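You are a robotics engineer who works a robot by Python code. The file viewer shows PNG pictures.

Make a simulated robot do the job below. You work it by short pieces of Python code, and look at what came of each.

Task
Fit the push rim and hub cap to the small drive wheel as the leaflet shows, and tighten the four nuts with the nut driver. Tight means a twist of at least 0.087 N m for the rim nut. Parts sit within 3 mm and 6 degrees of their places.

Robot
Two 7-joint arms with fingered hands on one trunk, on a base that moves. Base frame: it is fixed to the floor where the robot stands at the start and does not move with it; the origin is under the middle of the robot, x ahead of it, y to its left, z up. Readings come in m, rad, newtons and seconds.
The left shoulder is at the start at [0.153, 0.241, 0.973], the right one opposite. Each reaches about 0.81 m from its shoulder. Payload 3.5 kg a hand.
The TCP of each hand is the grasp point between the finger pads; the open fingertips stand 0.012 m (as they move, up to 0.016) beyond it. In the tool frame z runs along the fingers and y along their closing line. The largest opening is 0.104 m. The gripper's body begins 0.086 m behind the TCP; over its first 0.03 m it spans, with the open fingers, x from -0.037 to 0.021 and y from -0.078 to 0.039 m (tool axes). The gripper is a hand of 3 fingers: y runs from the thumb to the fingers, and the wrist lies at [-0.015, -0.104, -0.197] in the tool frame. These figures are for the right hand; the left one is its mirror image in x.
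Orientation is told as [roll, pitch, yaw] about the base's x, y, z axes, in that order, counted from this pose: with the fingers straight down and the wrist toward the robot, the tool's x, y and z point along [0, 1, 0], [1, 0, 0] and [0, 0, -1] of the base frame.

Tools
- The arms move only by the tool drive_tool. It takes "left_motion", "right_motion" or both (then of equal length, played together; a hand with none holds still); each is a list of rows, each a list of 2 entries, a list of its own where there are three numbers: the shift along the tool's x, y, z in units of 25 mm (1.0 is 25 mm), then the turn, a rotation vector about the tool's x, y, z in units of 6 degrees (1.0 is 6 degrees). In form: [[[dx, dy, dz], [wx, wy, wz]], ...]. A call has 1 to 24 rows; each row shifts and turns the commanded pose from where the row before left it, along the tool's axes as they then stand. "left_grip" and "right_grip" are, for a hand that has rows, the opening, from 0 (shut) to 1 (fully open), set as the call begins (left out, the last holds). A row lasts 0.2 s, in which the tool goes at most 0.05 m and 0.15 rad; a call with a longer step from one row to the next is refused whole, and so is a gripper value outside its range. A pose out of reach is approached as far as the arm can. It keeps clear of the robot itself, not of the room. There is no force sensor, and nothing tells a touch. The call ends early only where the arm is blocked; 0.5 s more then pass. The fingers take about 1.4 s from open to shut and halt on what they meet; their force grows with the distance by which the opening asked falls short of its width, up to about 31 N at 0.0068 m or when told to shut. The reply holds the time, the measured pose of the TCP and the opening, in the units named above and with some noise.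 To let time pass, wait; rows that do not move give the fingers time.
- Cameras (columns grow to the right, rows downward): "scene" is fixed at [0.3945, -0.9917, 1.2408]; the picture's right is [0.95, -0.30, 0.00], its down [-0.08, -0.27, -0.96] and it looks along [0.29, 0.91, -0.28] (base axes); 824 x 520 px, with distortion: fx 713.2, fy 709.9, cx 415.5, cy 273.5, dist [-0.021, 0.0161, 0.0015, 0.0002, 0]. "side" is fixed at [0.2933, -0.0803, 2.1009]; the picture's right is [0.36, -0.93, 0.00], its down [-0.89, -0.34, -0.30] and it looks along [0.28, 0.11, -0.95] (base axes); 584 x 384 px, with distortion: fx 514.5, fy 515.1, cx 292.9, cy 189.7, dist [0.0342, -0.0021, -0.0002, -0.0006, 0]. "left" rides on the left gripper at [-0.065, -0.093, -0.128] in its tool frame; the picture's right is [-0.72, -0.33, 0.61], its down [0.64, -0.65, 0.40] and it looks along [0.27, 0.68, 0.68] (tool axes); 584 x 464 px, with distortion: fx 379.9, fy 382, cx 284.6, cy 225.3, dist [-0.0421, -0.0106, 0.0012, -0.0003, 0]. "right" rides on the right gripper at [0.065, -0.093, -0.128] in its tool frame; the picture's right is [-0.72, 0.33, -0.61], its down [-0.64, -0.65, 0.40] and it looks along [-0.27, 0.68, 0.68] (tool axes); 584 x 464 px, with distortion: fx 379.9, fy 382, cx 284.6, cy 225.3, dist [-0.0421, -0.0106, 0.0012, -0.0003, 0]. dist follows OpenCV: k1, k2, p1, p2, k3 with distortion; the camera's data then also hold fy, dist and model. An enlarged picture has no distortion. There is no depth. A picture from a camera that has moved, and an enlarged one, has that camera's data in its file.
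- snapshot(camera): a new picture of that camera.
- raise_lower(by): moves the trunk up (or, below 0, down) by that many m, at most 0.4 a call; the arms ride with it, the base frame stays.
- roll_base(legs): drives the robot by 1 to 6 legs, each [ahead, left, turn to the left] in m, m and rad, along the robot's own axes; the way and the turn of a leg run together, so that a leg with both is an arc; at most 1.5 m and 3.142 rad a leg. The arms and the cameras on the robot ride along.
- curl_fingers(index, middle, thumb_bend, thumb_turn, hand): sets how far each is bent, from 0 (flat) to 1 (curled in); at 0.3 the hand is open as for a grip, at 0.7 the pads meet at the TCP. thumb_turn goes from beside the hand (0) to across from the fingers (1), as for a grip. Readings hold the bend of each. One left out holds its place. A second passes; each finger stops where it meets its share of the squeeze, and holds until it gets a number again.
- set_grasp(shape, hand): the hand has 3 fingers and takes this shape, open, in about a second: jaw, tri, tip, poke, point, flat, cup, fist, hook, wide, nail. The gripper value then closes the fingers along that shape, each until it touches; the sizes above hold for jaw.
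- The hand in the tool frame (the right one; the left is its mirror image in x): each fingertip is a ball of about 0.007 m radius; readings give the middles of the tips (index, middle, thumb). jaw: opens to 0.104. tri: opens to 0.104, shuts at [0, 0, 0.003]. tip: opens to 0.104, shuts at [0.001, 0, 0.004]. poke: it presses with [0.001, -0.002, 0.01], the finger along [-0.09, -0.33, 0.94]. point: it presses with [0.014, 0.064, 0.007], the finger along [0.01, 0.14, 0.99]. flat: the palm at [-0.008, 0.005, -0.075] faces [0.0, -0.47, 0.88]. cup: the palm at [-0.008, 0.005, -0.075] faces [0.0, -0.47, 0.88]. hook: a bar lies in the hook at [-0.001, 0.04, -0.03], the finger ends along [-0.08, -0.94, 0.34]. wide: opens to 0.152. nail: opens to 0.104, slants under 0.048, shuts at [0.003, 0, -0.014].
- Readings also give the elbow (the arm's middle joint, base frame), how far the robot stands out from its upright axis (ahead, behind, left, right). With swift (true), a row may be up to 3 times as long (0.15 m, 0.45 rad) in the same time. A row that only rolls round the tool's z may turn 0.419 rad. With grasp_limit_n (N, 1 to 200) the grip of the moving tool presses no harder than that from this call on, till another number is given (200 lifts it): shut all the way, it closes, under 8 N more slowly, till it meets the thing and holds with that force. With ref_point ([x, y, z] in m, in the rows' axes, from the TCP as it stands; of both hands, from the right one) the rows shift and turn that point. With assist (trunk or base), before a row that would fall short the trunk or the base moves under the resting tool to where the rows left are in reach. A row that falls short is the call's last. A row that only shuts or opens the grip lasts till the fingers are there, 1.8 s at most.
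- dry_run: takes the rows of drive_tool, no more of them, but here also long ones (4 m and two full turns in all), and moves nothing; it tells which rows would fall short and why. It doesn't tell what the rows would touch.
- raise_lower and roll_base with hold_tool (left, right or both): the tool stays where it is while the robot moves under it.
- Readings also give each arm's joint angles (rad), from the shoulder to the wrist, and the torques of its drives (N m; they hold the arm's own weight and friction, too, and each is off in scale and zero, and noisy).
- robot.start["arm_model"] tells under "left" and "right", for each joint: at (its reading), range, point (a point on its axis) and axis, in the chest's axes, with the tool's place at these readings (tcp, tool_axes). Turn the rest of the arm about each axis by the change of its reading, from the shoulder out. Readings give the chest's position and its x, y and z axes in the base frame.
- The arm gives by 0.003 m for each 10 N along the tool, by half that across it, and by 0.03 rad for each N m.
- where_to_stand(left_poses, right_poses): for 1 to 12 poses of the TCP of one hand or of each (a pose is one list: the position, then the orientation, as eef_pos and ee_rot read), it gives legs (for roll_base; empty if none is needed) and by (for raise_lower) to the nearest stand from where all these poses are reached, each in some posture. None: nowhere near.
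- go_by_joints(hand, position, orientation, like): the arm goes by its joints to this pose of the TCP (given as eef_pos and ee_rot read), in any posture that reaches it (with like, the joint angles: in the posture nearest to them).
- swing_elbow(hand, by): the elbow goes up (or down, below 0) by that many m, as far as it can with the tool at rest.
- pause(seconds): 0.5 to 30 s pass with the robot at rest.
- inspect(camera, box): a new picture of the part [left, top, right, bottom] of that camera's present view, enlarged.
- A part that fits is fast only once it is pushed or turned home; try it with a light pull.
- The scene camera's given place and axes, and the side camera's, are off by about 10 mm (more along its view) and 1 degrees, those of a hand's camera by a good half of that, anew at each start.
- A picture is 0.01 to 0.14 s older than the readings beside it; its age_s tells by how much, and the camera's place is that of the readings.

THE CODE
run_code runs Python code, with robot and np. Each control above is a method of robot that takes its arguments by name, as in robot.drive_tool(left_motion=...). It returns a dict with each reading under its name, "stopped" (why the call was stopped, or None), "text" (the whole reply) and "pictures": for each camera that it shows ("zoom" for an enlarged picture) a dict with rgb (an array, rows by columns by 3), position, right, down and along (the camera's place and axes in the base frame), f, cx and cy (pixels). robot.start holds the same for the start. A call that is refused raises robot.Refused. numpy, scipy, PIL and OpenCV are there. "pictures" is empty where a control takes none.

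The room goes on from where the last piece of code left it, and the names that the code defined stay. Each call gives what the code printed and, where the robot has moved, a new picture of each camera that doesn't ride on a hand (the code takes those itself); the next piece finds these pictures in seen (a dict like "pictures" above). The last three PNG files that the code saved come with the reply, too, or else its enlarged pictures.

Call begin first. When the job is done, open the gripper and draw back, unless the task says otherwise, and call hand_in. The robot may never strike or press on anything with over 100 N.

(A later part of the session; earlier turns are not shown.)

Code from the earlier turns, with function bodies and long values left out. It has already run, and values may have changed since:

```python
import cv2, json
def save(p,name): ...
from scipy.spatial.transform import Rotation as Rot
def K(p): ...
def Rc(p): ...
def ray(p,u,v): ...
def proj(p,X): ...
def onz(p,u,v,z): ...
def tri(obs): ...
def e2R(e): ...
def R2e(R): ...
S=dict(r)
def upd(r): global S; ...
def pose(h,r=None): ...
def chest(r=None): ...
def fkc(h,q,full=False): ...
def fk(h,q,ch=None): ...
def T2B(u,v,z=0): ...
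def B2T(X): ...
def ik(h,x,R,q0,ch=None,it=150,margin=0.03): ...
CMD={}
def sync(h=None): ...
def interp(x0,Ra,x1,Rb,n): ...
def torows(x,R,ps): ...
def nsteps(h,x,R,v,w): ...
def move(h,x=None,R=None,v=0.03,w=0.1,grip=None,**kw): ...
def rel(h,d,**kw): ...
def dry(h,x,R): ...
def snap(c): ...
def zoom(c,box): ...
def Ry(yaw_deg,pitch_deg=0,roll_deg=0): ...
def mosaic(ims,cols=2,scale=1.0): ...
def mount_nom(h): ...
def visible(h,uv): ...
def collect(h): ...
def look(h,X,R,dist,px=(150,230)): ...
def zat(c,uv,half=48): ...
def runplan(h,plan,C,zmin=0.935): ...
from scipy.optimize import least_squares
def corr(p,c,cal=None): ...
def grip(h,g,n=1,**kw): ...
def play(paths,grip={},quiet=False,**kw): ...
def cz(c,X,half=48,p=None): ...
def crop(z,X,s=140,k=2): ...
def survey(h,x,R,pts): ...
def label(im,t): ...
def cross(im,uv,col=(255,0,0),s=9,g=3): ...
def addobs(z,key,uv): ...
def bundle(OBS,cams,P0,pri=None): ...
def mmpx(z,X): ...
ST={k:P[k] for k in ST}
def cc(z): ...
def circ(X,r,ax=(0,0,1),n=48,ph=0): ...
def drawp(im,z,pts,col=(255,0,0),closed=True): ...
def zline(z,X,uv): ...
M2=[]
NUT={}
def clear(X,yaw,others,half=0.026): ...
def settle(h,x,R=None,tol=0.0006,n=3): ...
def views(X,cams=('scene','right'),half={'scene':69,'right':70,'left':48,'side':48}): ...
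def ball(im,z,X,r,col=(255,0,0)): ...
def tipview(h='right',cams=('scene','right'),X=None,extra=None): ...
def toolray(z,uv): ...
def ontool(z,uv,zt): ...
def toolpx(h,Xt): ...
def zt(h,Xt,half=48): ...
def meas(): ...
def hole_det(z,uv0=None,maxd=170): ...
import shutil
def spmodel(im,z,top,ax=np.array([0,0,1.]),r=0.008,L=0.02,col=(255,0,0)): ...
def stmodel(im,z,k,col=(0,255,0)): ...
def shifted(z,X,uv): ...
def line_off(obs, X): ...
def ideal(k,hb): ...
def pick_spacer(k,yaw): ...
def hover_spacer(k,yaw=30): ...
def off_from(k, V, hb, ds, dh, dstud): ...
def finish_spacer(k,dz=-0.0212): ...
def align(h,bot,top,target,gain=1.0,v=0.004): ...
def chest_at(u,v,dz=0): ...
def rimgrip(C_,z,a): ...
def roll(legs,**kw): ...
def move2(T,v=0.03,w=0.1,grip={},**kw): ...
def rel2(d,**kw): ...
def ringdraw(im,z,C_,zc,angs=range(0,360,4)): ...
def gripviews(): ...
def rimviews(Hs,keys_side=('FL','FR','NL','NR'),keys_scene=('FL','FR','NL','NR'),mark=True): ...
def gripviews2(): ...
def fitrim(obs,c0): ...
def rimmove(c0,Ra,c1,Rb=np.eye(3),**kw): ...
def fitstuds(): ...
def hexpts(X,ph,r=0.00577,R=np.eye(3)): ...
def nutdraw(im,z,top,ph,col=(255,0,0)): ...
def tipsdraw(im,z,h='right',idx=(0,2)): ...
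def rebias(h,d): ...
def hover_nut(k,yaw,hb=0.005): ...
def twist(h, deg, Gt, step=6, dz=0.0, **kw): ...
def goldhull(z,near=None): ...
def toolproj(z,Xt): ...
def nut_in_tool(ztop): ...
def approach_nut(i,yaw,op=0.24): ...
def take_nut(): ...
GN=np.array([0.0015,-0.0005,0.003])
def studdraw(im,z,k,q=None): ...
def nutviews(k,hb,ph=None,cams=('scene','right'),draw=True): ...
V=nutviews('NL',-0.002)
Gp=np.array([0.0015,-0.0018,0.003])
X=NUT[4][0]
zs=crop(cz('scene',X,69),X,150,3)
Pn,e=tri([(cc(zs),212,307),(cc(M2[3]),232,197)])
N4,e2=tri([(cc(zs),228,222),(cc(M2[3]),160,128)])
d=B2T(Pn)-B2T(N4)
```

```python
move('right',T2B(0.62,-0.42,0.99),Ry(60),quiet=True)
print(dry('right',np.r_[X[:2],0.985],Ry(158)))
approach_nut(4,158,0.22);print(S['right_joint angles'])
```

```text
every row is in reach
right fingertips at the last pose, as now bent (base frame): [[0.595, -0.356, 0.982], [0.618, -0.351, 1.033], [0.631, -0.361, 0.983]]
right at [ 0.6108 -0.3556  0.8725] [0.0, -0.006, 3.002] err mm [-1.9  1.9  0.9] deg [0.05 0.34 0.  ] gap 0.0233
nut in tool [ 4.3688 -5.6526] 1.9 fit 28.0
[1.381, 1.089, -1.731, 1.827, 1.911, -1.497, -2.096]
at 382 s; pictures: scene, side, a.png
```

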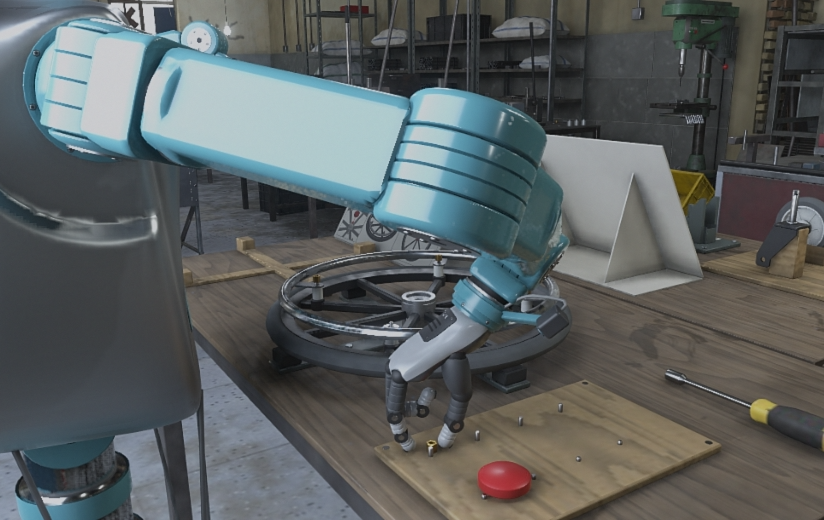

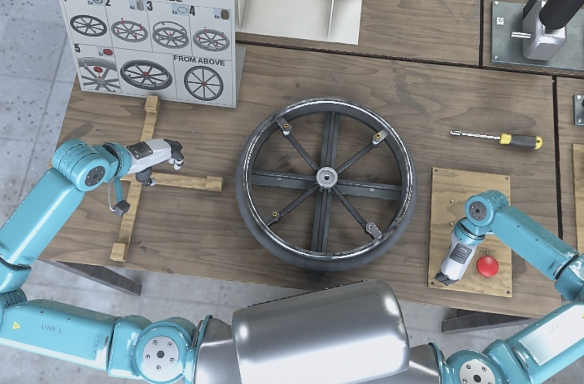

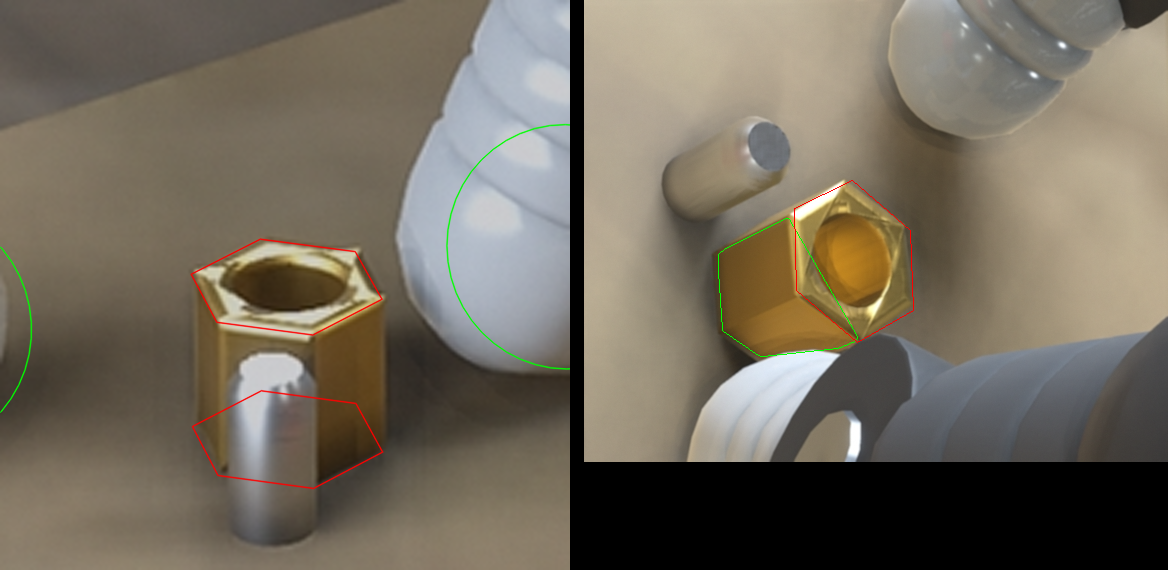

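```python
rel('right',CMD['right'][1]@np.array([0.0027,-0.0044,0]),v=0.002)
p,e,im=nut_in_tool(0.003);print(p*1e3,e)
z=crop(cz('scene',X,69),X,285,2);im2=z['rgb'].copy();nutdraw(im2,z,*NUT[4]);save(mosaic([im2,im]),'a.png')
```

```text
right at [ 0.6139 -0.3573  0.8725] [0.0, -0.006, 3.004] err mm [-2.8  3.5  0.9] deg [0.05 0.34 0.12] gap 0.0233
[ 2.5891 -1.5462 43.7984] 25.364867681673818
at 383 s; pictures: scene, side, a.png
```

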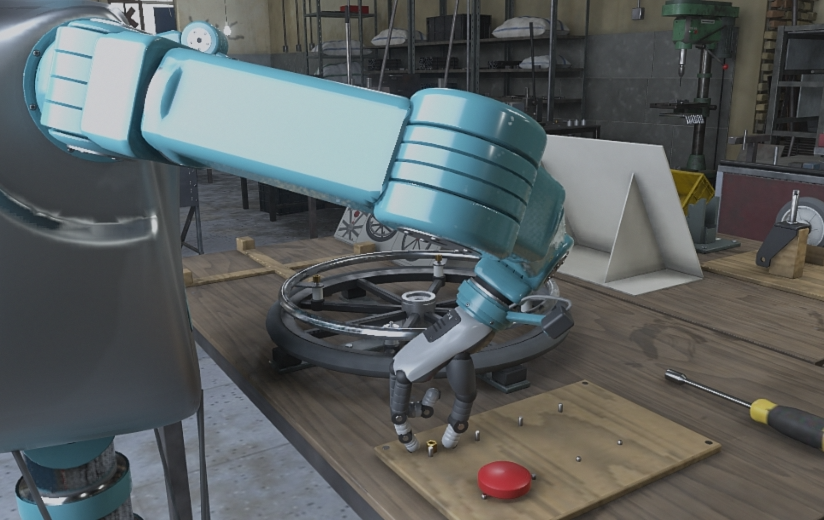

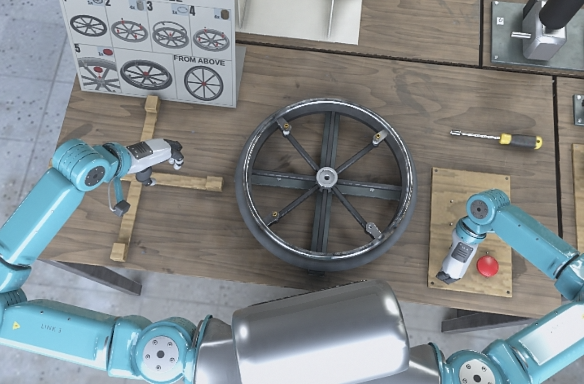

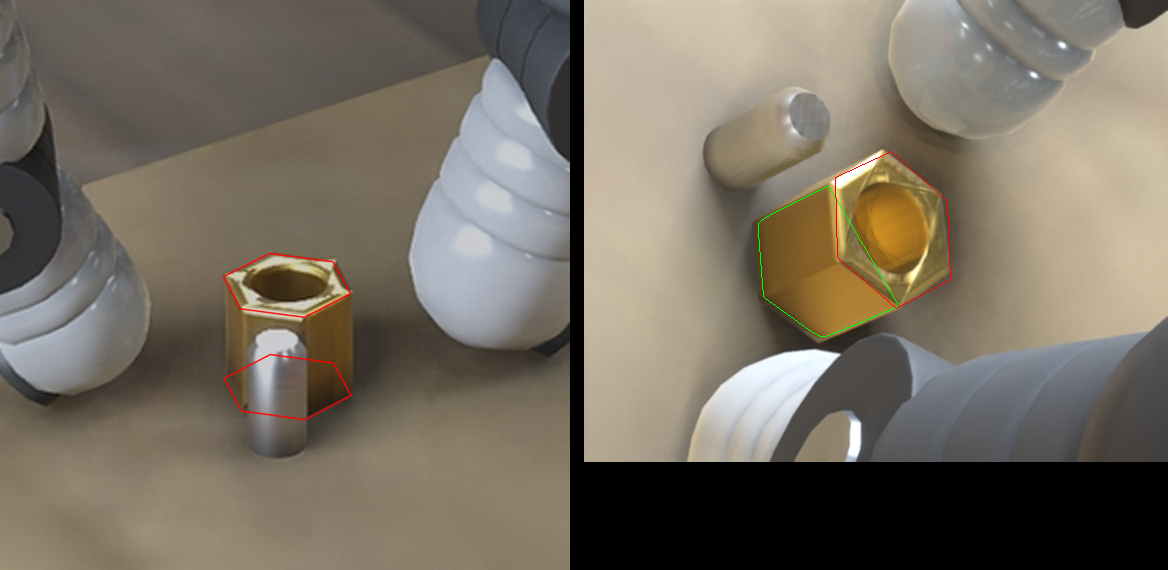

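```python
rel('right',CMD['right'][1]@np.array([0.0005,-0.0005,0]),quiet=True)
take_nut()
move('right',T2B(0.60,-0.42,0.985),Ry(70),v=0.02,quiet=True)
for y in(-30,-15,0,15,30):
    q,e=ik('right',ST['NR']+[0,0,0.012],Ry(y),S['right_joint angles']);print(y,round(e,4),q.round(2))
q,e=ik('right',np.r_[ST['NR'][:2],0.985],Ry(15),S['right_joint angles']);print(round(e,4),q.round(2))
Rg=Ry(70);move('right',np.r_[(ST['NR']-Rg@GN)[:2],0.975],Rg,v=0.02,quiet=True)
Rg=Ry(15);print(dry('right',ST['NR']+[0,0,0.022]-Rg@GN,Rg))
```

```text
0.0052 [[0.0005, 0.0091, 0.0041], [-0.0083, -0.0028, -0.0489], [0.0, -0.0112, 0.0034]]
0.0024 [[0.0009, 0.0104, 0.0041], [-0.0074, -0.0025, -0.0573], [0.0, -0.0112, 0.0034]]
-30 0.0 [ 1.5   0.44 -1.76  2.28  0.82 -1.95  2.32]
-15 0.0 [ 1.36  0.56 -1.63  2.36  0.62 -1.89  1.96]
0 0.0 [ 1.39  0.67 -1.67  2.41  0.58 -1.67  1.73]
15 0.0 [ 1.42  0.78 -1.69  2.42  0.58 -1.43  1.47]
30 0.0 [ 1.46  0.87 -1.71  2.4   0.64 -1.18  1.19]
0.0 [ 1.57  0.78 -1.66  2.47  0.75 -1.45  1.49]
every row is in reach
right fingertips at the last pose, as now bent (base frame): [[0.64, -0.145, 0.951], [0.635, -0.16, 1.012], [0.623, -0.156, 0.951]]
at 393 s; pictures: scene, side, b.png
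```

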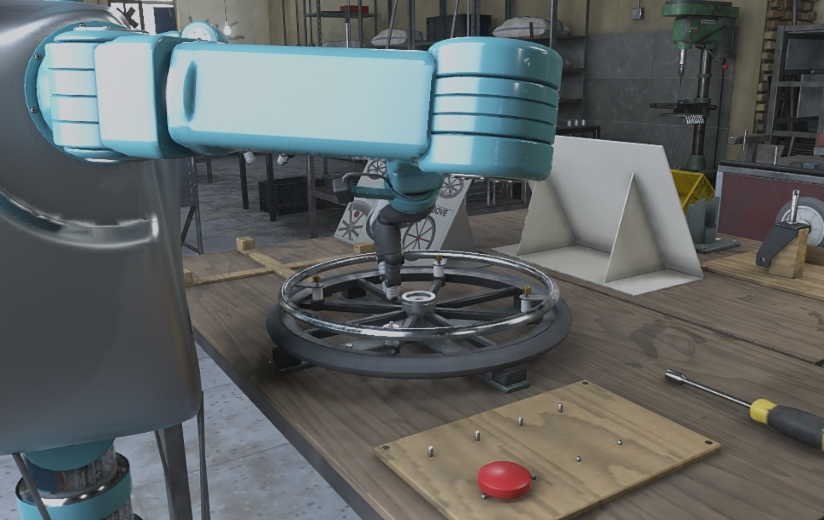

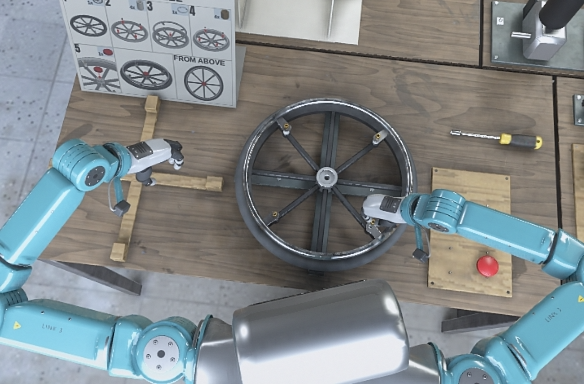

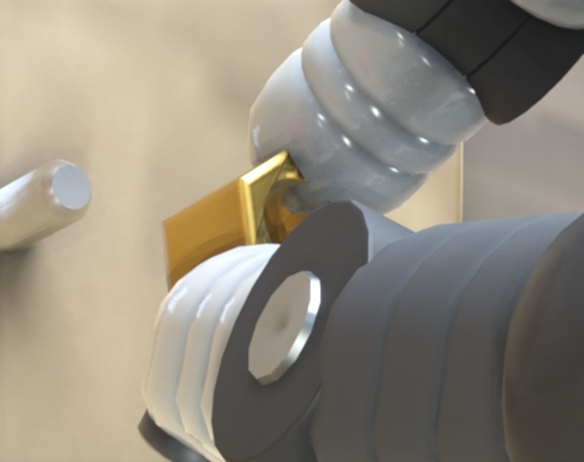

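```python
move('right',ST['NR']+[0,0,0.022]-Rg@GN,Rg,v=0.01,quiet=True);move('right',ST['NR']+[0,0,0.014]-Rg@GN,Rg,v=0.004)
print(S['right_finger_gap'],S['right_fingertips'])
V=nutviews('NR',0.004)
```

```text
right at [ 0.633  -0.1507  0.9461] [0.001, -0.003, 0.506] err mm [-0.7  1.3  0. ] deg [ 0.13 -0.12 -0.01] gap 0.0023
0.0023 [[0.0024, 0.0087, 0.0041], [-0.0074, -0.0025, -0.0573], [0.0017, -0.0117, 0.0039]]
at 397 s; pictures: scene, side, a.png
```

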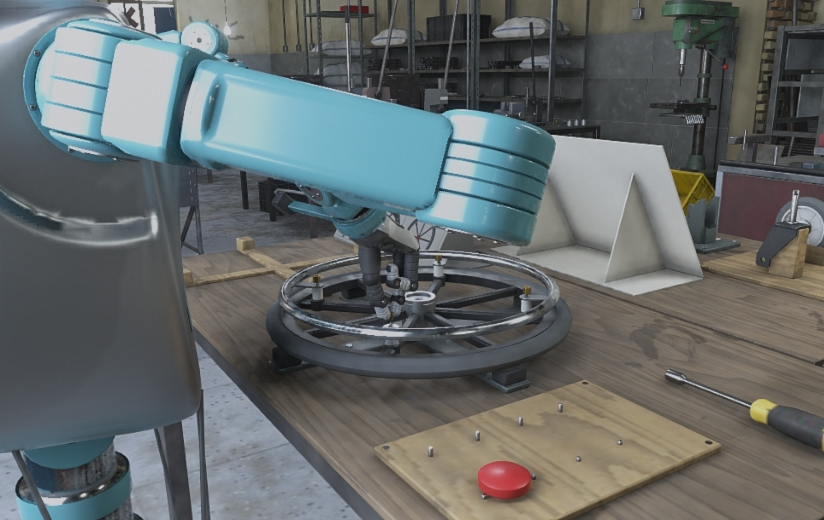

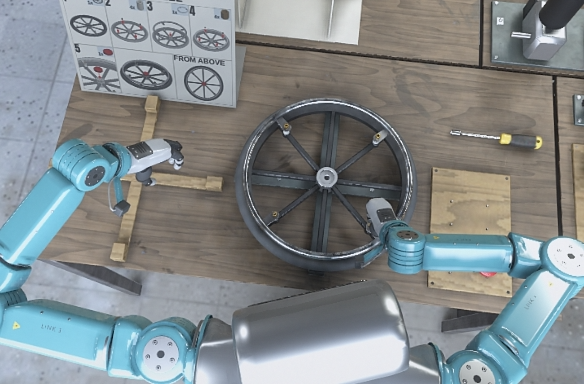

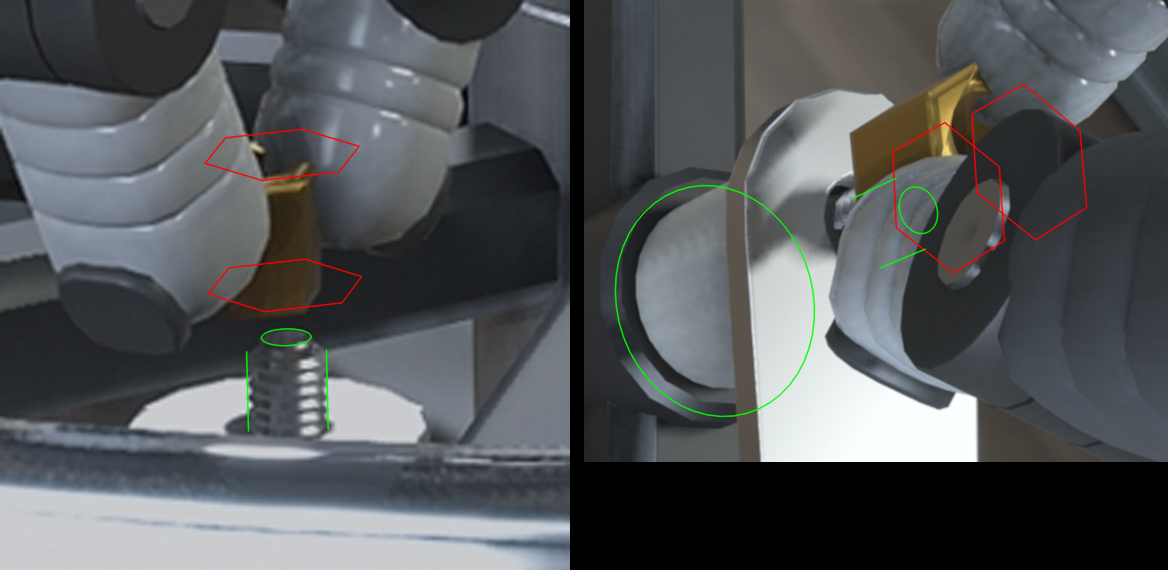

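```python
def nutfit(k,V,hb,obs_s,obs_h,dstud):
    R=CMD['right'][1];ph=np.arctan2(R[1,0],R[0,0]);B=ST[k]-[0,0,0.015]
    qh=shifted(V[1],B,proj(cc(V[1]),B)+dstud);X0=ST[k]+[0,0,hb]
    P=np.r_[hexpts(np.zeros(3),ph,0.0057),hexpts(np.array([0,0,0.0097]),ph,0.0057)];obs=[]
    for z,q,ob,du in((V[0],cc(V[0]),obs_s,0),(V[1],qh,obs_h,584)):
        m=proj(cc(z),X0+P)
        for mp,rp in ob:
            i=np.argmin(np.linalg.norm(m-(np.array(mp)-[du,0]),axis=1));obs.append((q,i,np.array(rp)-[du,0]))
    def res(x):
        Rr=Rot.from_rotvec(x[3:]).as_matrix();out=[]
        for q,i,uv in obs:
            o,d=ray(q,*uv);out+=list(np.cross(X0+x[:3]+Rr@P[i]-o,d)*1e3)
        return np.array(out)
    s=least_squares(res,np.zeros(6),x_scale=[1e-3]*3+[0.1]*3);print('offset',s.x[:3]*1e3,'rot',np.degrees(s.x[3:]),'rms',s.fun.std())
    Rr=Rot.from_rotvec(s.x[3:]).as_matrix();return X0+s.x[:3],X0+s.x[:3]+Rr@[0,0,0.01]
bot,top=nutfit('NR',V,0.004,[((359,146),(312,162)),((362,277),(322,285)),((340,172),(305,185)),((343,303),(310,308))],[((892,153),(851,133)),((972,114),(930,89)),((1024,85),(976,64))],(-2,-7))
rel('right',np.r_[(ST['NR']-bot)[:2],0],v=0.002)
V=nutviews('NR',0.003)
```

```text
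offset [-2.0864  2.3745 -1.1   ] rot [0.1586 0.7466 1.2585] rms 0.23321857930877732
right at [ 0.6364 -0.1533  0.9464] [0.001, -0.005, 0.506] err mm [0.6 1.1 0.3] deg [ 0.19 -0.22 -0.01] gap 0.0023
at 397 s; pictures: scene, side, a.png
```

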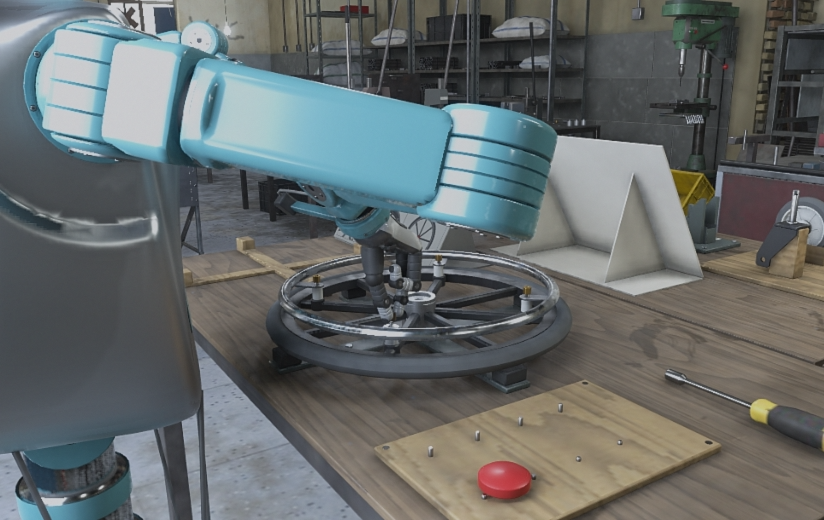

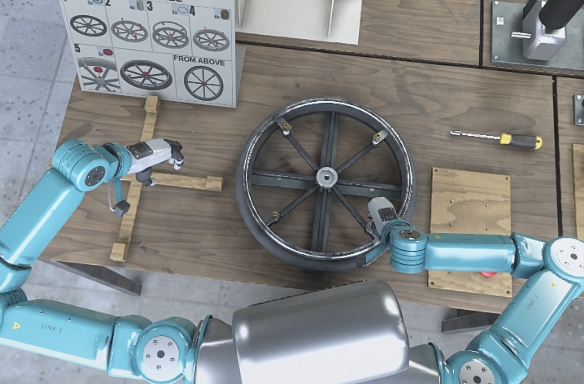

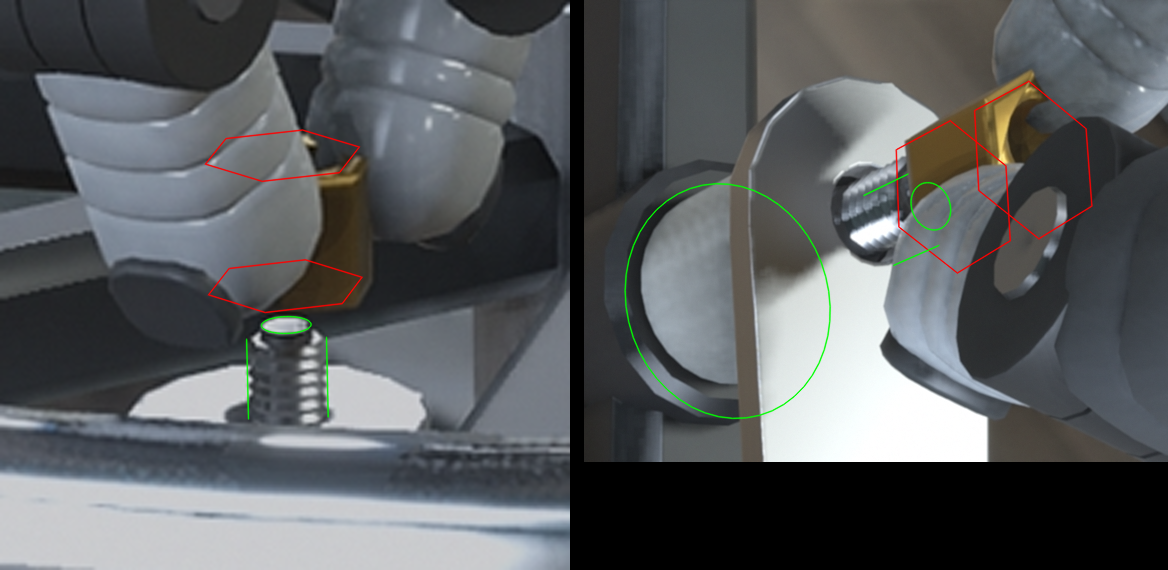

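```python
bot,top=nutfit('NR',V,0.003,[((359,147),(364,157)),((362,278),(374,280)),((340,173),(357,180)),((343,304),(362,305))],[((896,150),(906,140)),((974,112),(985,97)),((1028,82),(1032,72))],(-8,-12))
rel('right',np.r_[(ST['NR']-bot)[:2]*0.8,-0.0008],v=0.002)
V=nutviews('NR',0.002)
```

```text
offset [ 0.9912 -0.6278  0.0209] rot [0.7715 0.6735 0.0916] rms 0.2536833199775427
right at [ 0.636  -0.1533  0.9464] [0.001, -0.005, 0.506] err mm [1.  0.6 1.1] deg [ 0.19 -0.22 -0.01] gap 0.0023
at 398 s; pictures: scene, side, a.png
```

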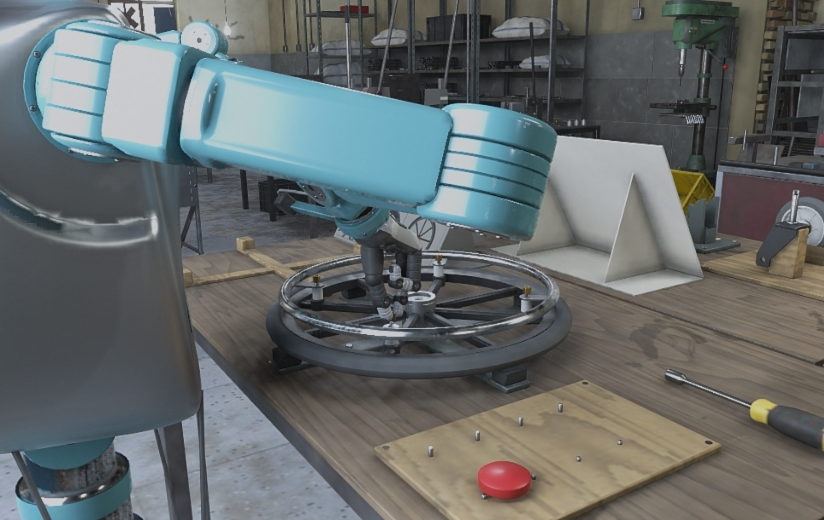

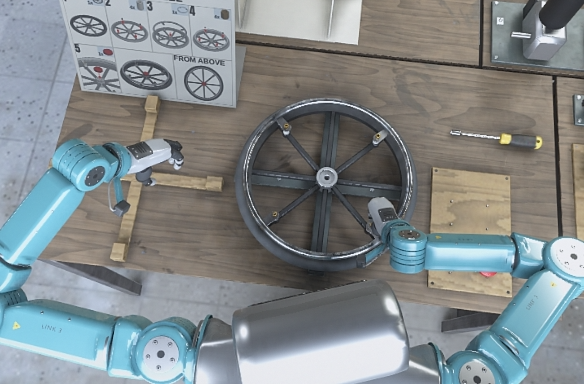

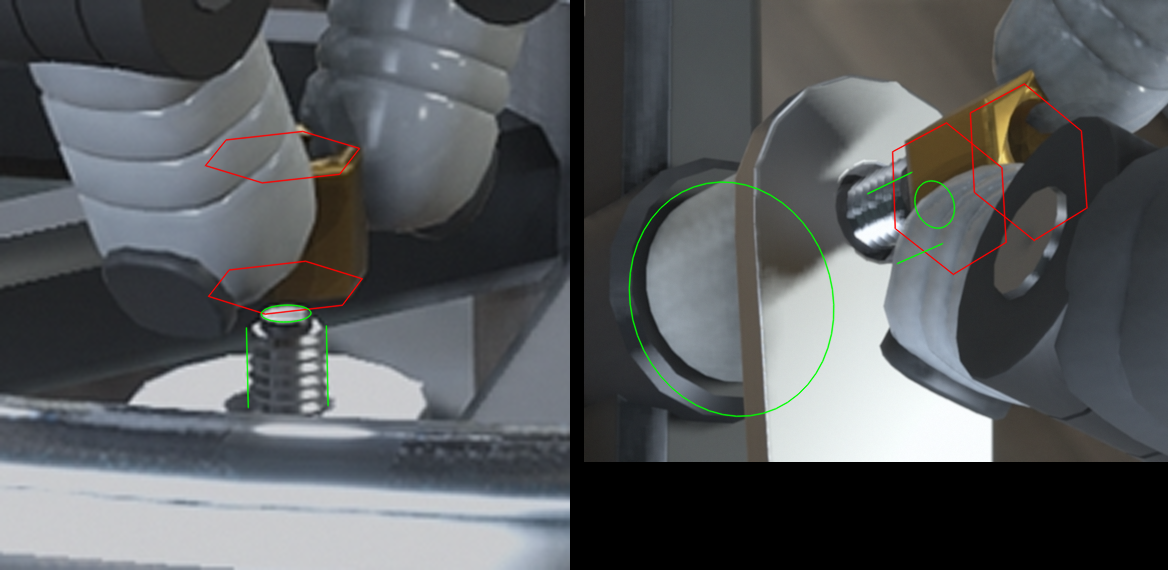

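```python
rel('right',[-0.0002,0.0003,-0.002],v=0.001,quiet=True)
V=nutviews('NR',0.0005);shutil.copy('a.png','b.png')
rel('right',[0,0,-0.0032],v=0.001);print(S['right_finger_gap'],S['right_fingertips'])
V=nutviews('NR',-0.002)
```

```text
right at [ 0.6343 -0.1525  0.9416] [0.001, -0.005, 0.506] err mm [-0.5  1.1  1.5] deg [ 0.19 -0.22 -0.01] gap 0.0023
0.0023 [[0.0024, 0.0087, 0.0041], [-0.0074, -0.0025, -0.0573], [0.0017, -0.0117, 0.0039]]
at 399 s; pictures: scene, side, b.png, a.png
```

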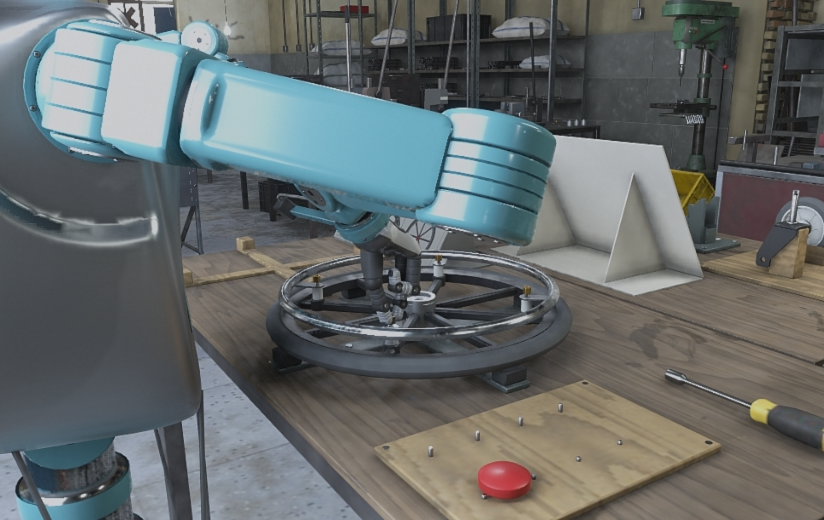

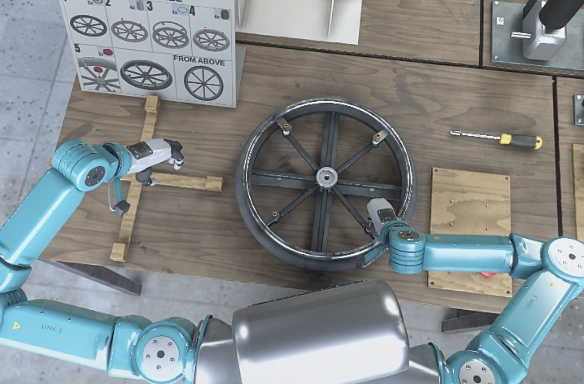

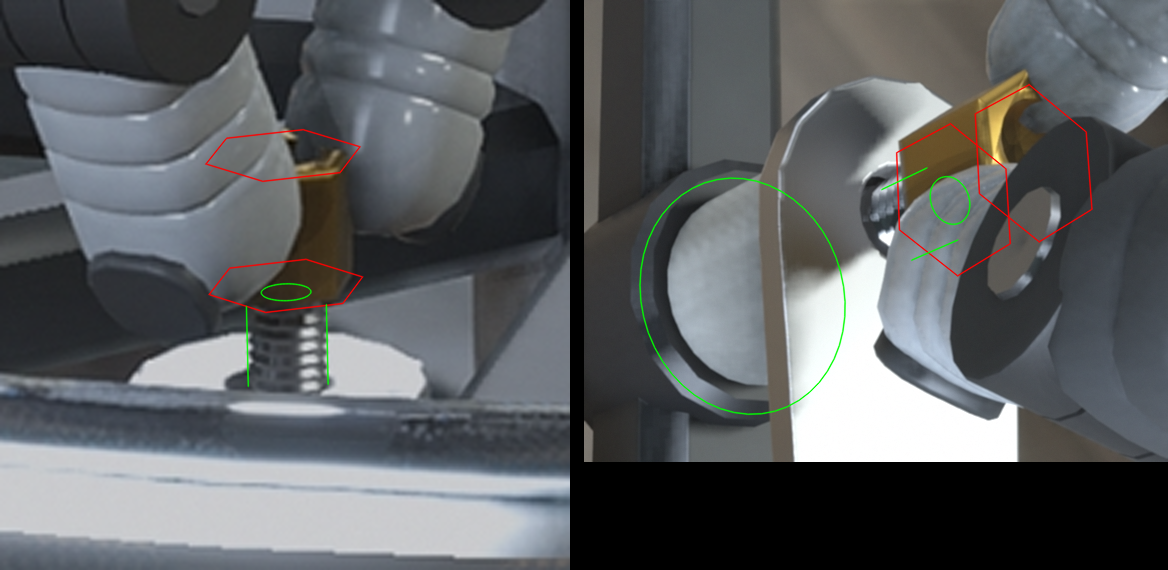

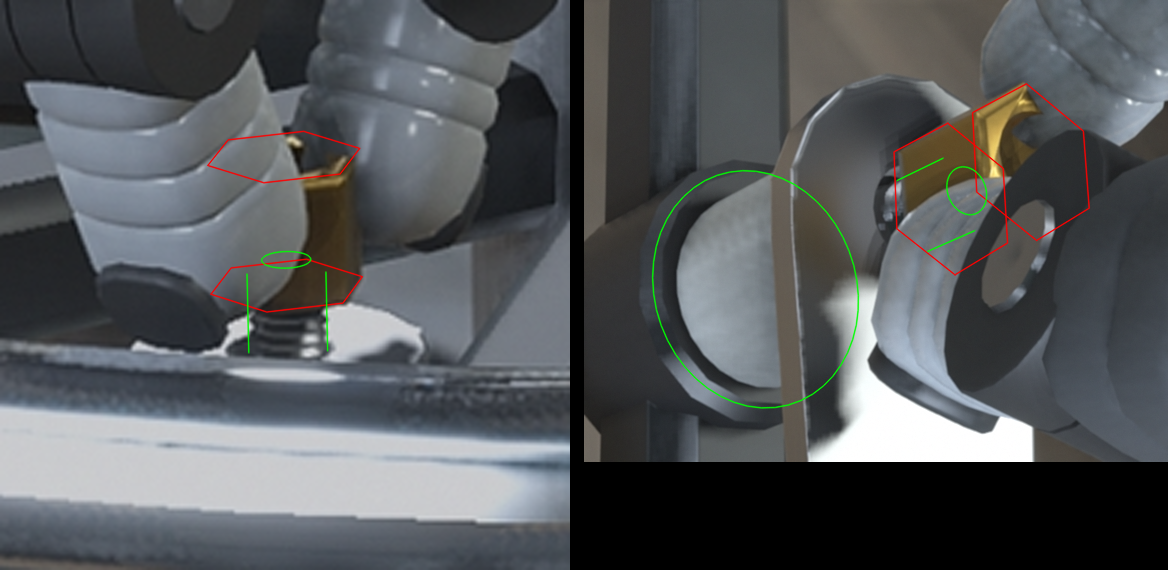

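```python
Gp=np.array([0.0038,-0.0008,0.003])
rel('right',[0,0,-0.0006],quiet=True)
twist('right',27,Gp,step=4)
grip('right',0.2);rel('right',np.array([0,0,0.002])+CMD['right'][1]@np.array([0.0018,0,0]),quiet=True);Gp=np.array([0.002,-0.0008,0.003])
twist('right',-70,Gp,step=6);rel('right',[0,0,-0.002],quiet=True)
V=nutviews('NR',-0.002);shutil.copy('a.png','b.png')
grip('right',0.0,grasp_limit_n=5);print(S['right_finger_gap'],S['right_fingertips'])
twist('right',66,Gp,step=5,dz=-0.0003)
grip('right',0.2);rel('right',[0,0,0.025],v=0.008);move('right',T2B(0.66,-0.42,1.0),Ry(20),quiet=True)
def allnuts(name='a.png'):
    Z=[crop(cz('scene',ST[k],69),ST[k],100,3) for k in('NL','FL','FR','NR')];save(mosaic([label(z,k) for z,k in zip(Z,('NL','FL','FR','NR'))],4),name);return Z
allnuts();
```

```text
right at [ 0.632  -0.1531  0.9406] [0.002, 0.001, 0.037] err mm [-1.2  1.3  1.1] deg [0.11 0.06 0.12] gap 0.0021
right at [ 0.6343 -0.149   0.9441] [-0.002, -0.008, 1.253] err mm [-0.1  1.5  2.6] deg [ 0.4  -0.25 -0.21] gap 0.0201
0.0071 [[0.0012, 0.0076, 0.0038], [-0.0095, -0.0043, -0.0522], [-0.0001, -0.0129, 0.0034]]
right at [ 0.6326 -0.1508  0.9407] [0.005, -0.002, 0.097] err mm [-0.7  1.8  1.5] deg [ 0.3  -0.09 -0.44] gap 0.005
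right at [ 0.6325 -0.1535  0.965 ] [0.007, 0.001, 0.102] err mm [-0.8 -0.9  0.8] deg [ 0.39  0.1  -0.16] gap 0.021
at 416 s; pictures: scene, side, b.png, a.png
```

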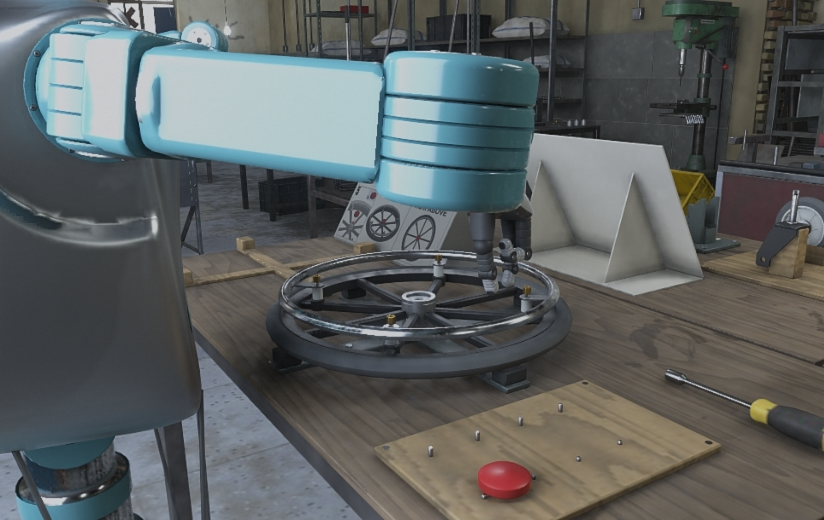

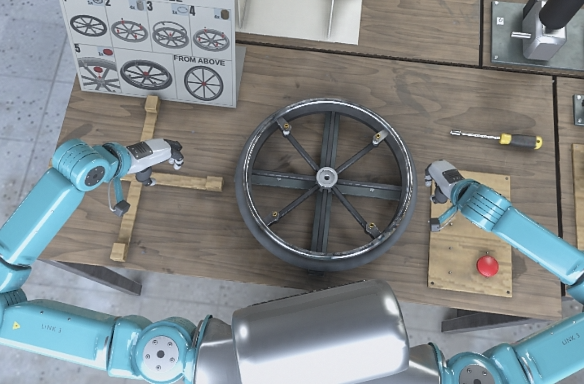

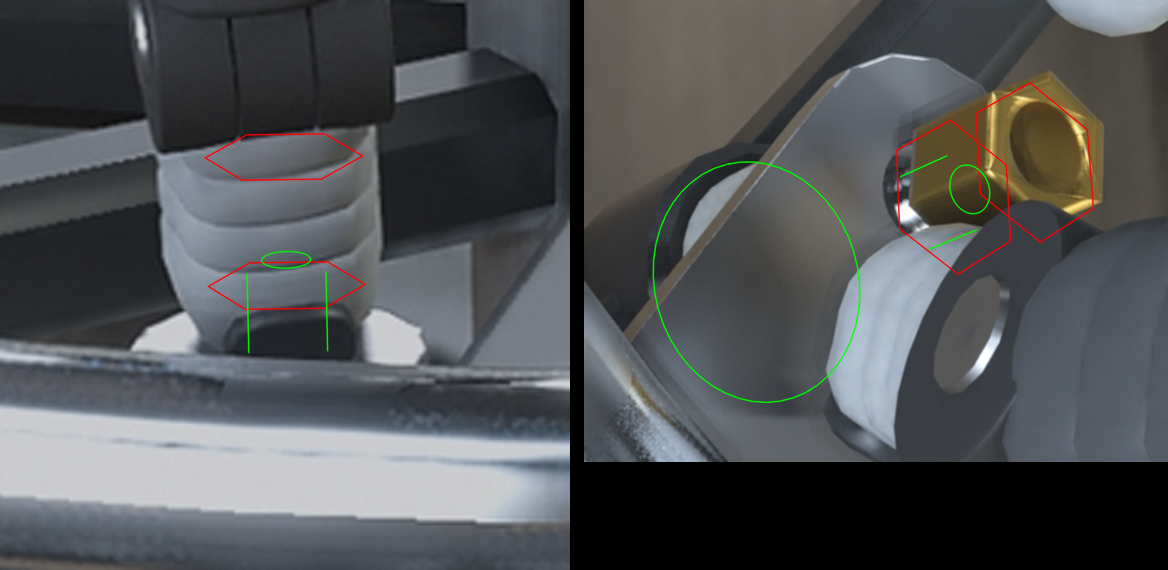

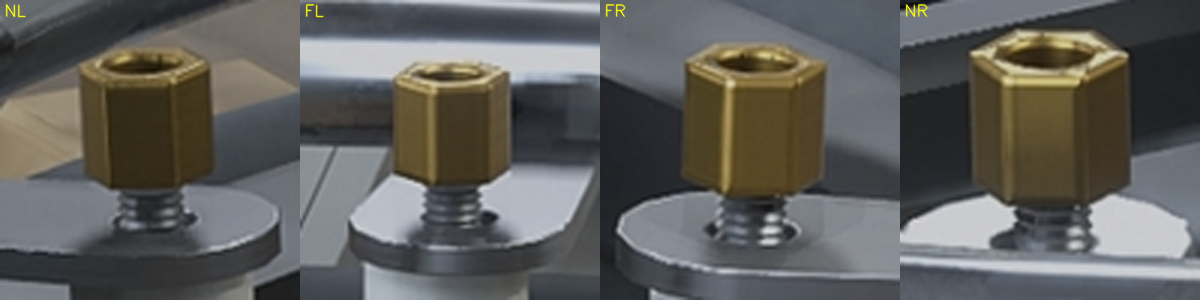

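```python
D1=zoom('side',[448,105,546,169]);D1['cam']='side';D2=zoom('scene',[655,350,824,457]);D2['cam']='scene'
save(cv2.resize(D1['rgb'],None,fx=2,fy=2,interpolation=cv2.INTER_CUBIC),'a.png');save(D2,'b.png')
```

```text
at 416 s; pictures: a.png, b.png
```

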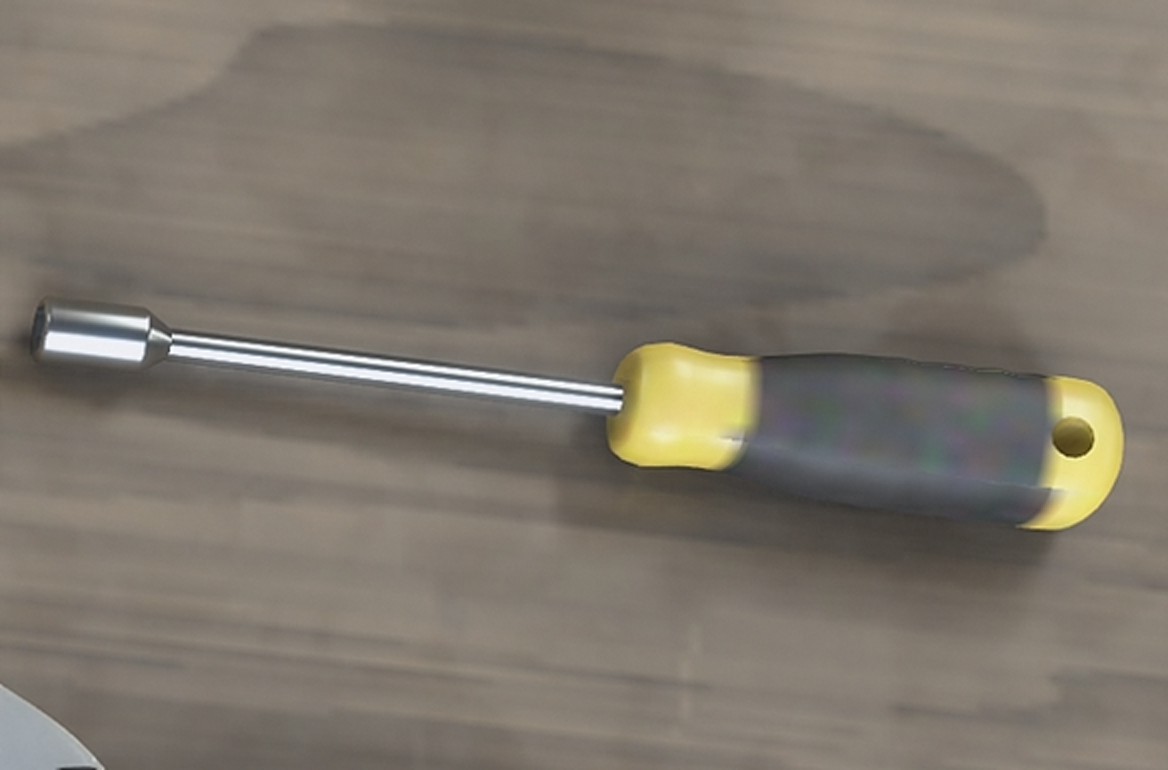

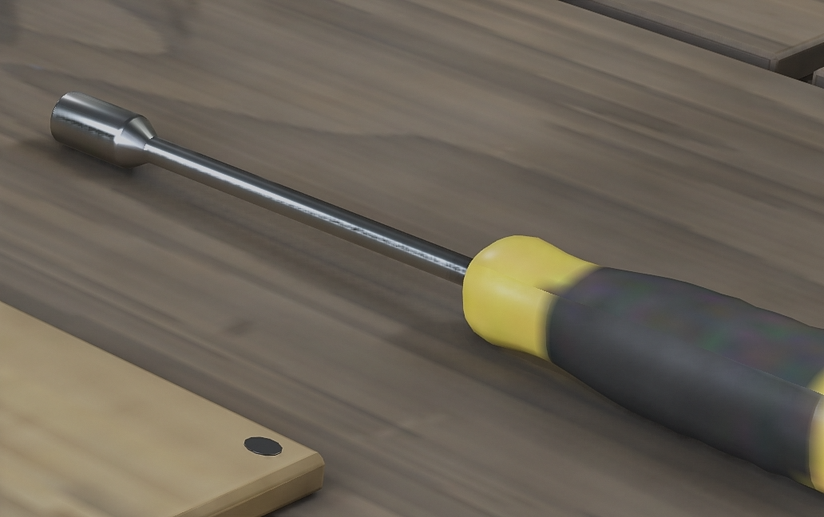

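```python
def d1(u,v): return (cc(D1),(u+0.5)/2-0.5,(v+0.5)/2-0.5)
Pa,e=tri([d1(38,328),(cc(D2),66,116)]);print('mouth',B2T(Pa),e)
Pb,e=tri([d1(168,344),(cc(D2),151,150)]);print('neck',B2T(Pb),e)
Pc,e=tri([d1(620,398),(cc(D2),468,270)]);print('handle front (approx)',B2T(Pc),e)
ax=(Pc-Pb)/np.linalg.norm(Pc-Pb);print(B2T(ax))
def along(z,uv,P0,ax):
    o,d=ray(z,*uv);A=np.c_[ax,-d];t=np.linalg.lstsq(A,o-P0,rcond=None)[0];return t[0],np.linalg.norm(P0+ax*t[0]-o-d*t[1])
for n,uv in[('mouth',(38,328)),('sock end',(148,340)),('neck',(168,344)),('front',(620,398)),('collar',(660,404)),('grey start',(745,413)),('grey end',(1040,450)),('end',(1120,460))]:
    q=d1(*uv);print(n,along(q[0],q[1:],Pa,ax))
s=mmpx(D1,Pc)/2;print('socket',64*s,'shaft',27*s,'collar',123*s,'waist',112*s,'mid',148*s,'end',152*s)
DRV0=(Pa.copy(),ax.copy())
roll([[0,-0.13,0]]);sync()
move('right',T2B(0.80,-0.70,0.97),Ry(15));save(snap('right'),'a.png')
```

```text
mouth [ 0.8756 -0.5005  0.856 ] [0.0, 0.0]
neck [ 0.8746 -0.5287  0.857 ] [0.0001, 0.0001]
handle front (approx) [ 0.8694 -0.6239  0.8637] [0.0013, 0.0013]
[-0.0549 -0.996   0.0704]
mouth (np.float64(-1.614344884802864e-05), np.float64(2.3672631708802316e-05))
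sock end (np.float64(0.02363987263564097), np.float64(0.0004608056448547869))
neck (np.float64(0.027997882246764465), np.float64(0.00015700407455301085))
front (np.float64(0.12430210695955264), np.float64(0.0011269101829214196))
collar (np.float64(0.13279526303377515), np.float64(0.000951269589806481))
grey start (np.float64(0.15065637075538402), np.float64(0.0013781597232119113))
grey end (np.float64(0.21244178507742698), np.float64(0.0016274079666008076))
end (np.float64(0.22908236537323104), np.float64(0.0017017188836673759))
socket 13.95513034942588 shaft 5.887320616164043 collar 26.820016140302865 waist 24.42147811149529 mid 32.27123893304735 end 33.14343457988647
base [ 0.1937 -0.3159] -0.08 None chest axes: [[0.965, 0.2391, -0.1079], [-0.2404, 0.9707, 0.0007], [0.1049, 0.0252, 0.9942]]
left [ 3.2  0.9 -0.9]
right [ 4.7 -0.2 -1.2]
right at [ 0.9464 -0.4827  0.9727] [-0.002, -0.002, 0.511] err mm [0.8 3.  2.7] deg [-0.04 -0.16  0.28] gap 0.021
at 420 s; pictures: scene, side, a.png
```

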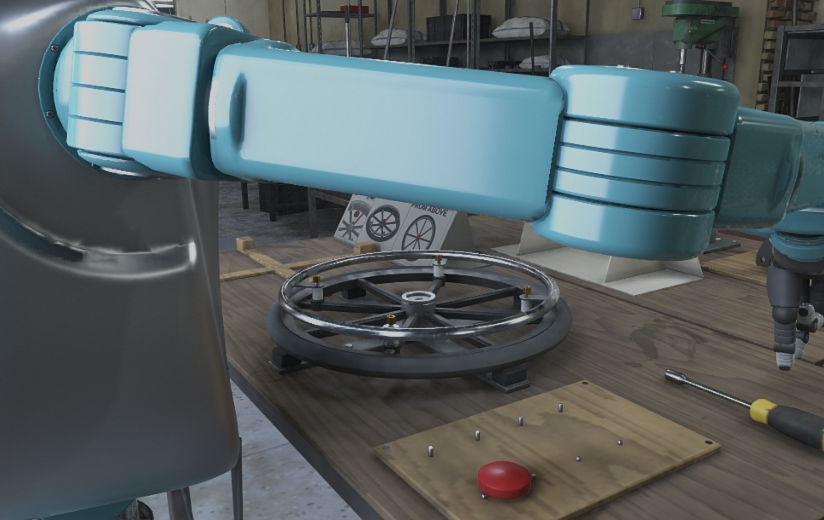

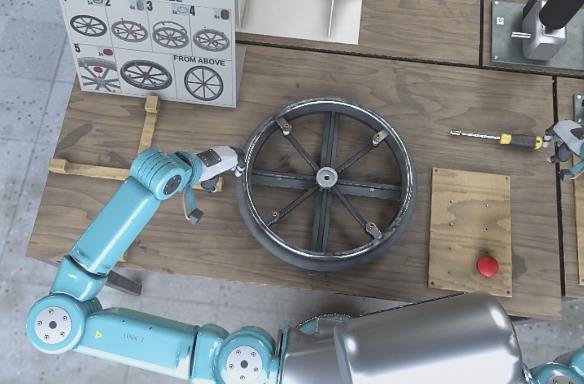

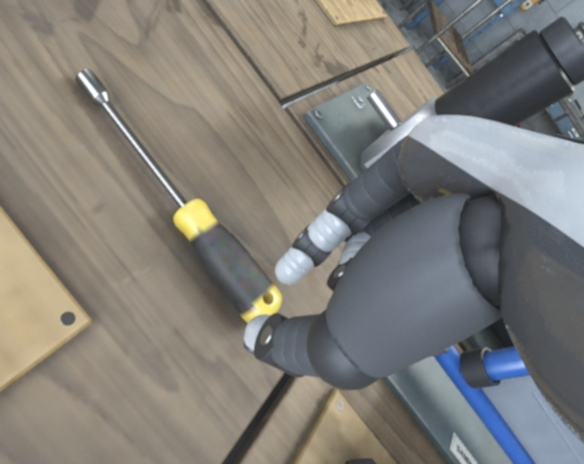

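```python
H1=zat('right',(230,265),90);H1['cam']='right'
move('right',T2B(0.765,-0.79,0.95),Ry(40));p=snap('right');Xe=Pa+ax*0.2;print(proj(corr(p,'right'),Xe))
H2=cz('right',Xe,90)
save(mosaic([H1,H2]),'a.png');save(p,'b.png')
```

```text
right at [ 0.9339 -0.5793  0.9526] [-0.002, -0.004, 0.943] err mm [0.5 2.2 2.6] deg [ 0.12 -0.23  0.03] gap 0.021
[271.3255 196.5926]
at 421 s; pictures: scene, side, a.png, b.png
```

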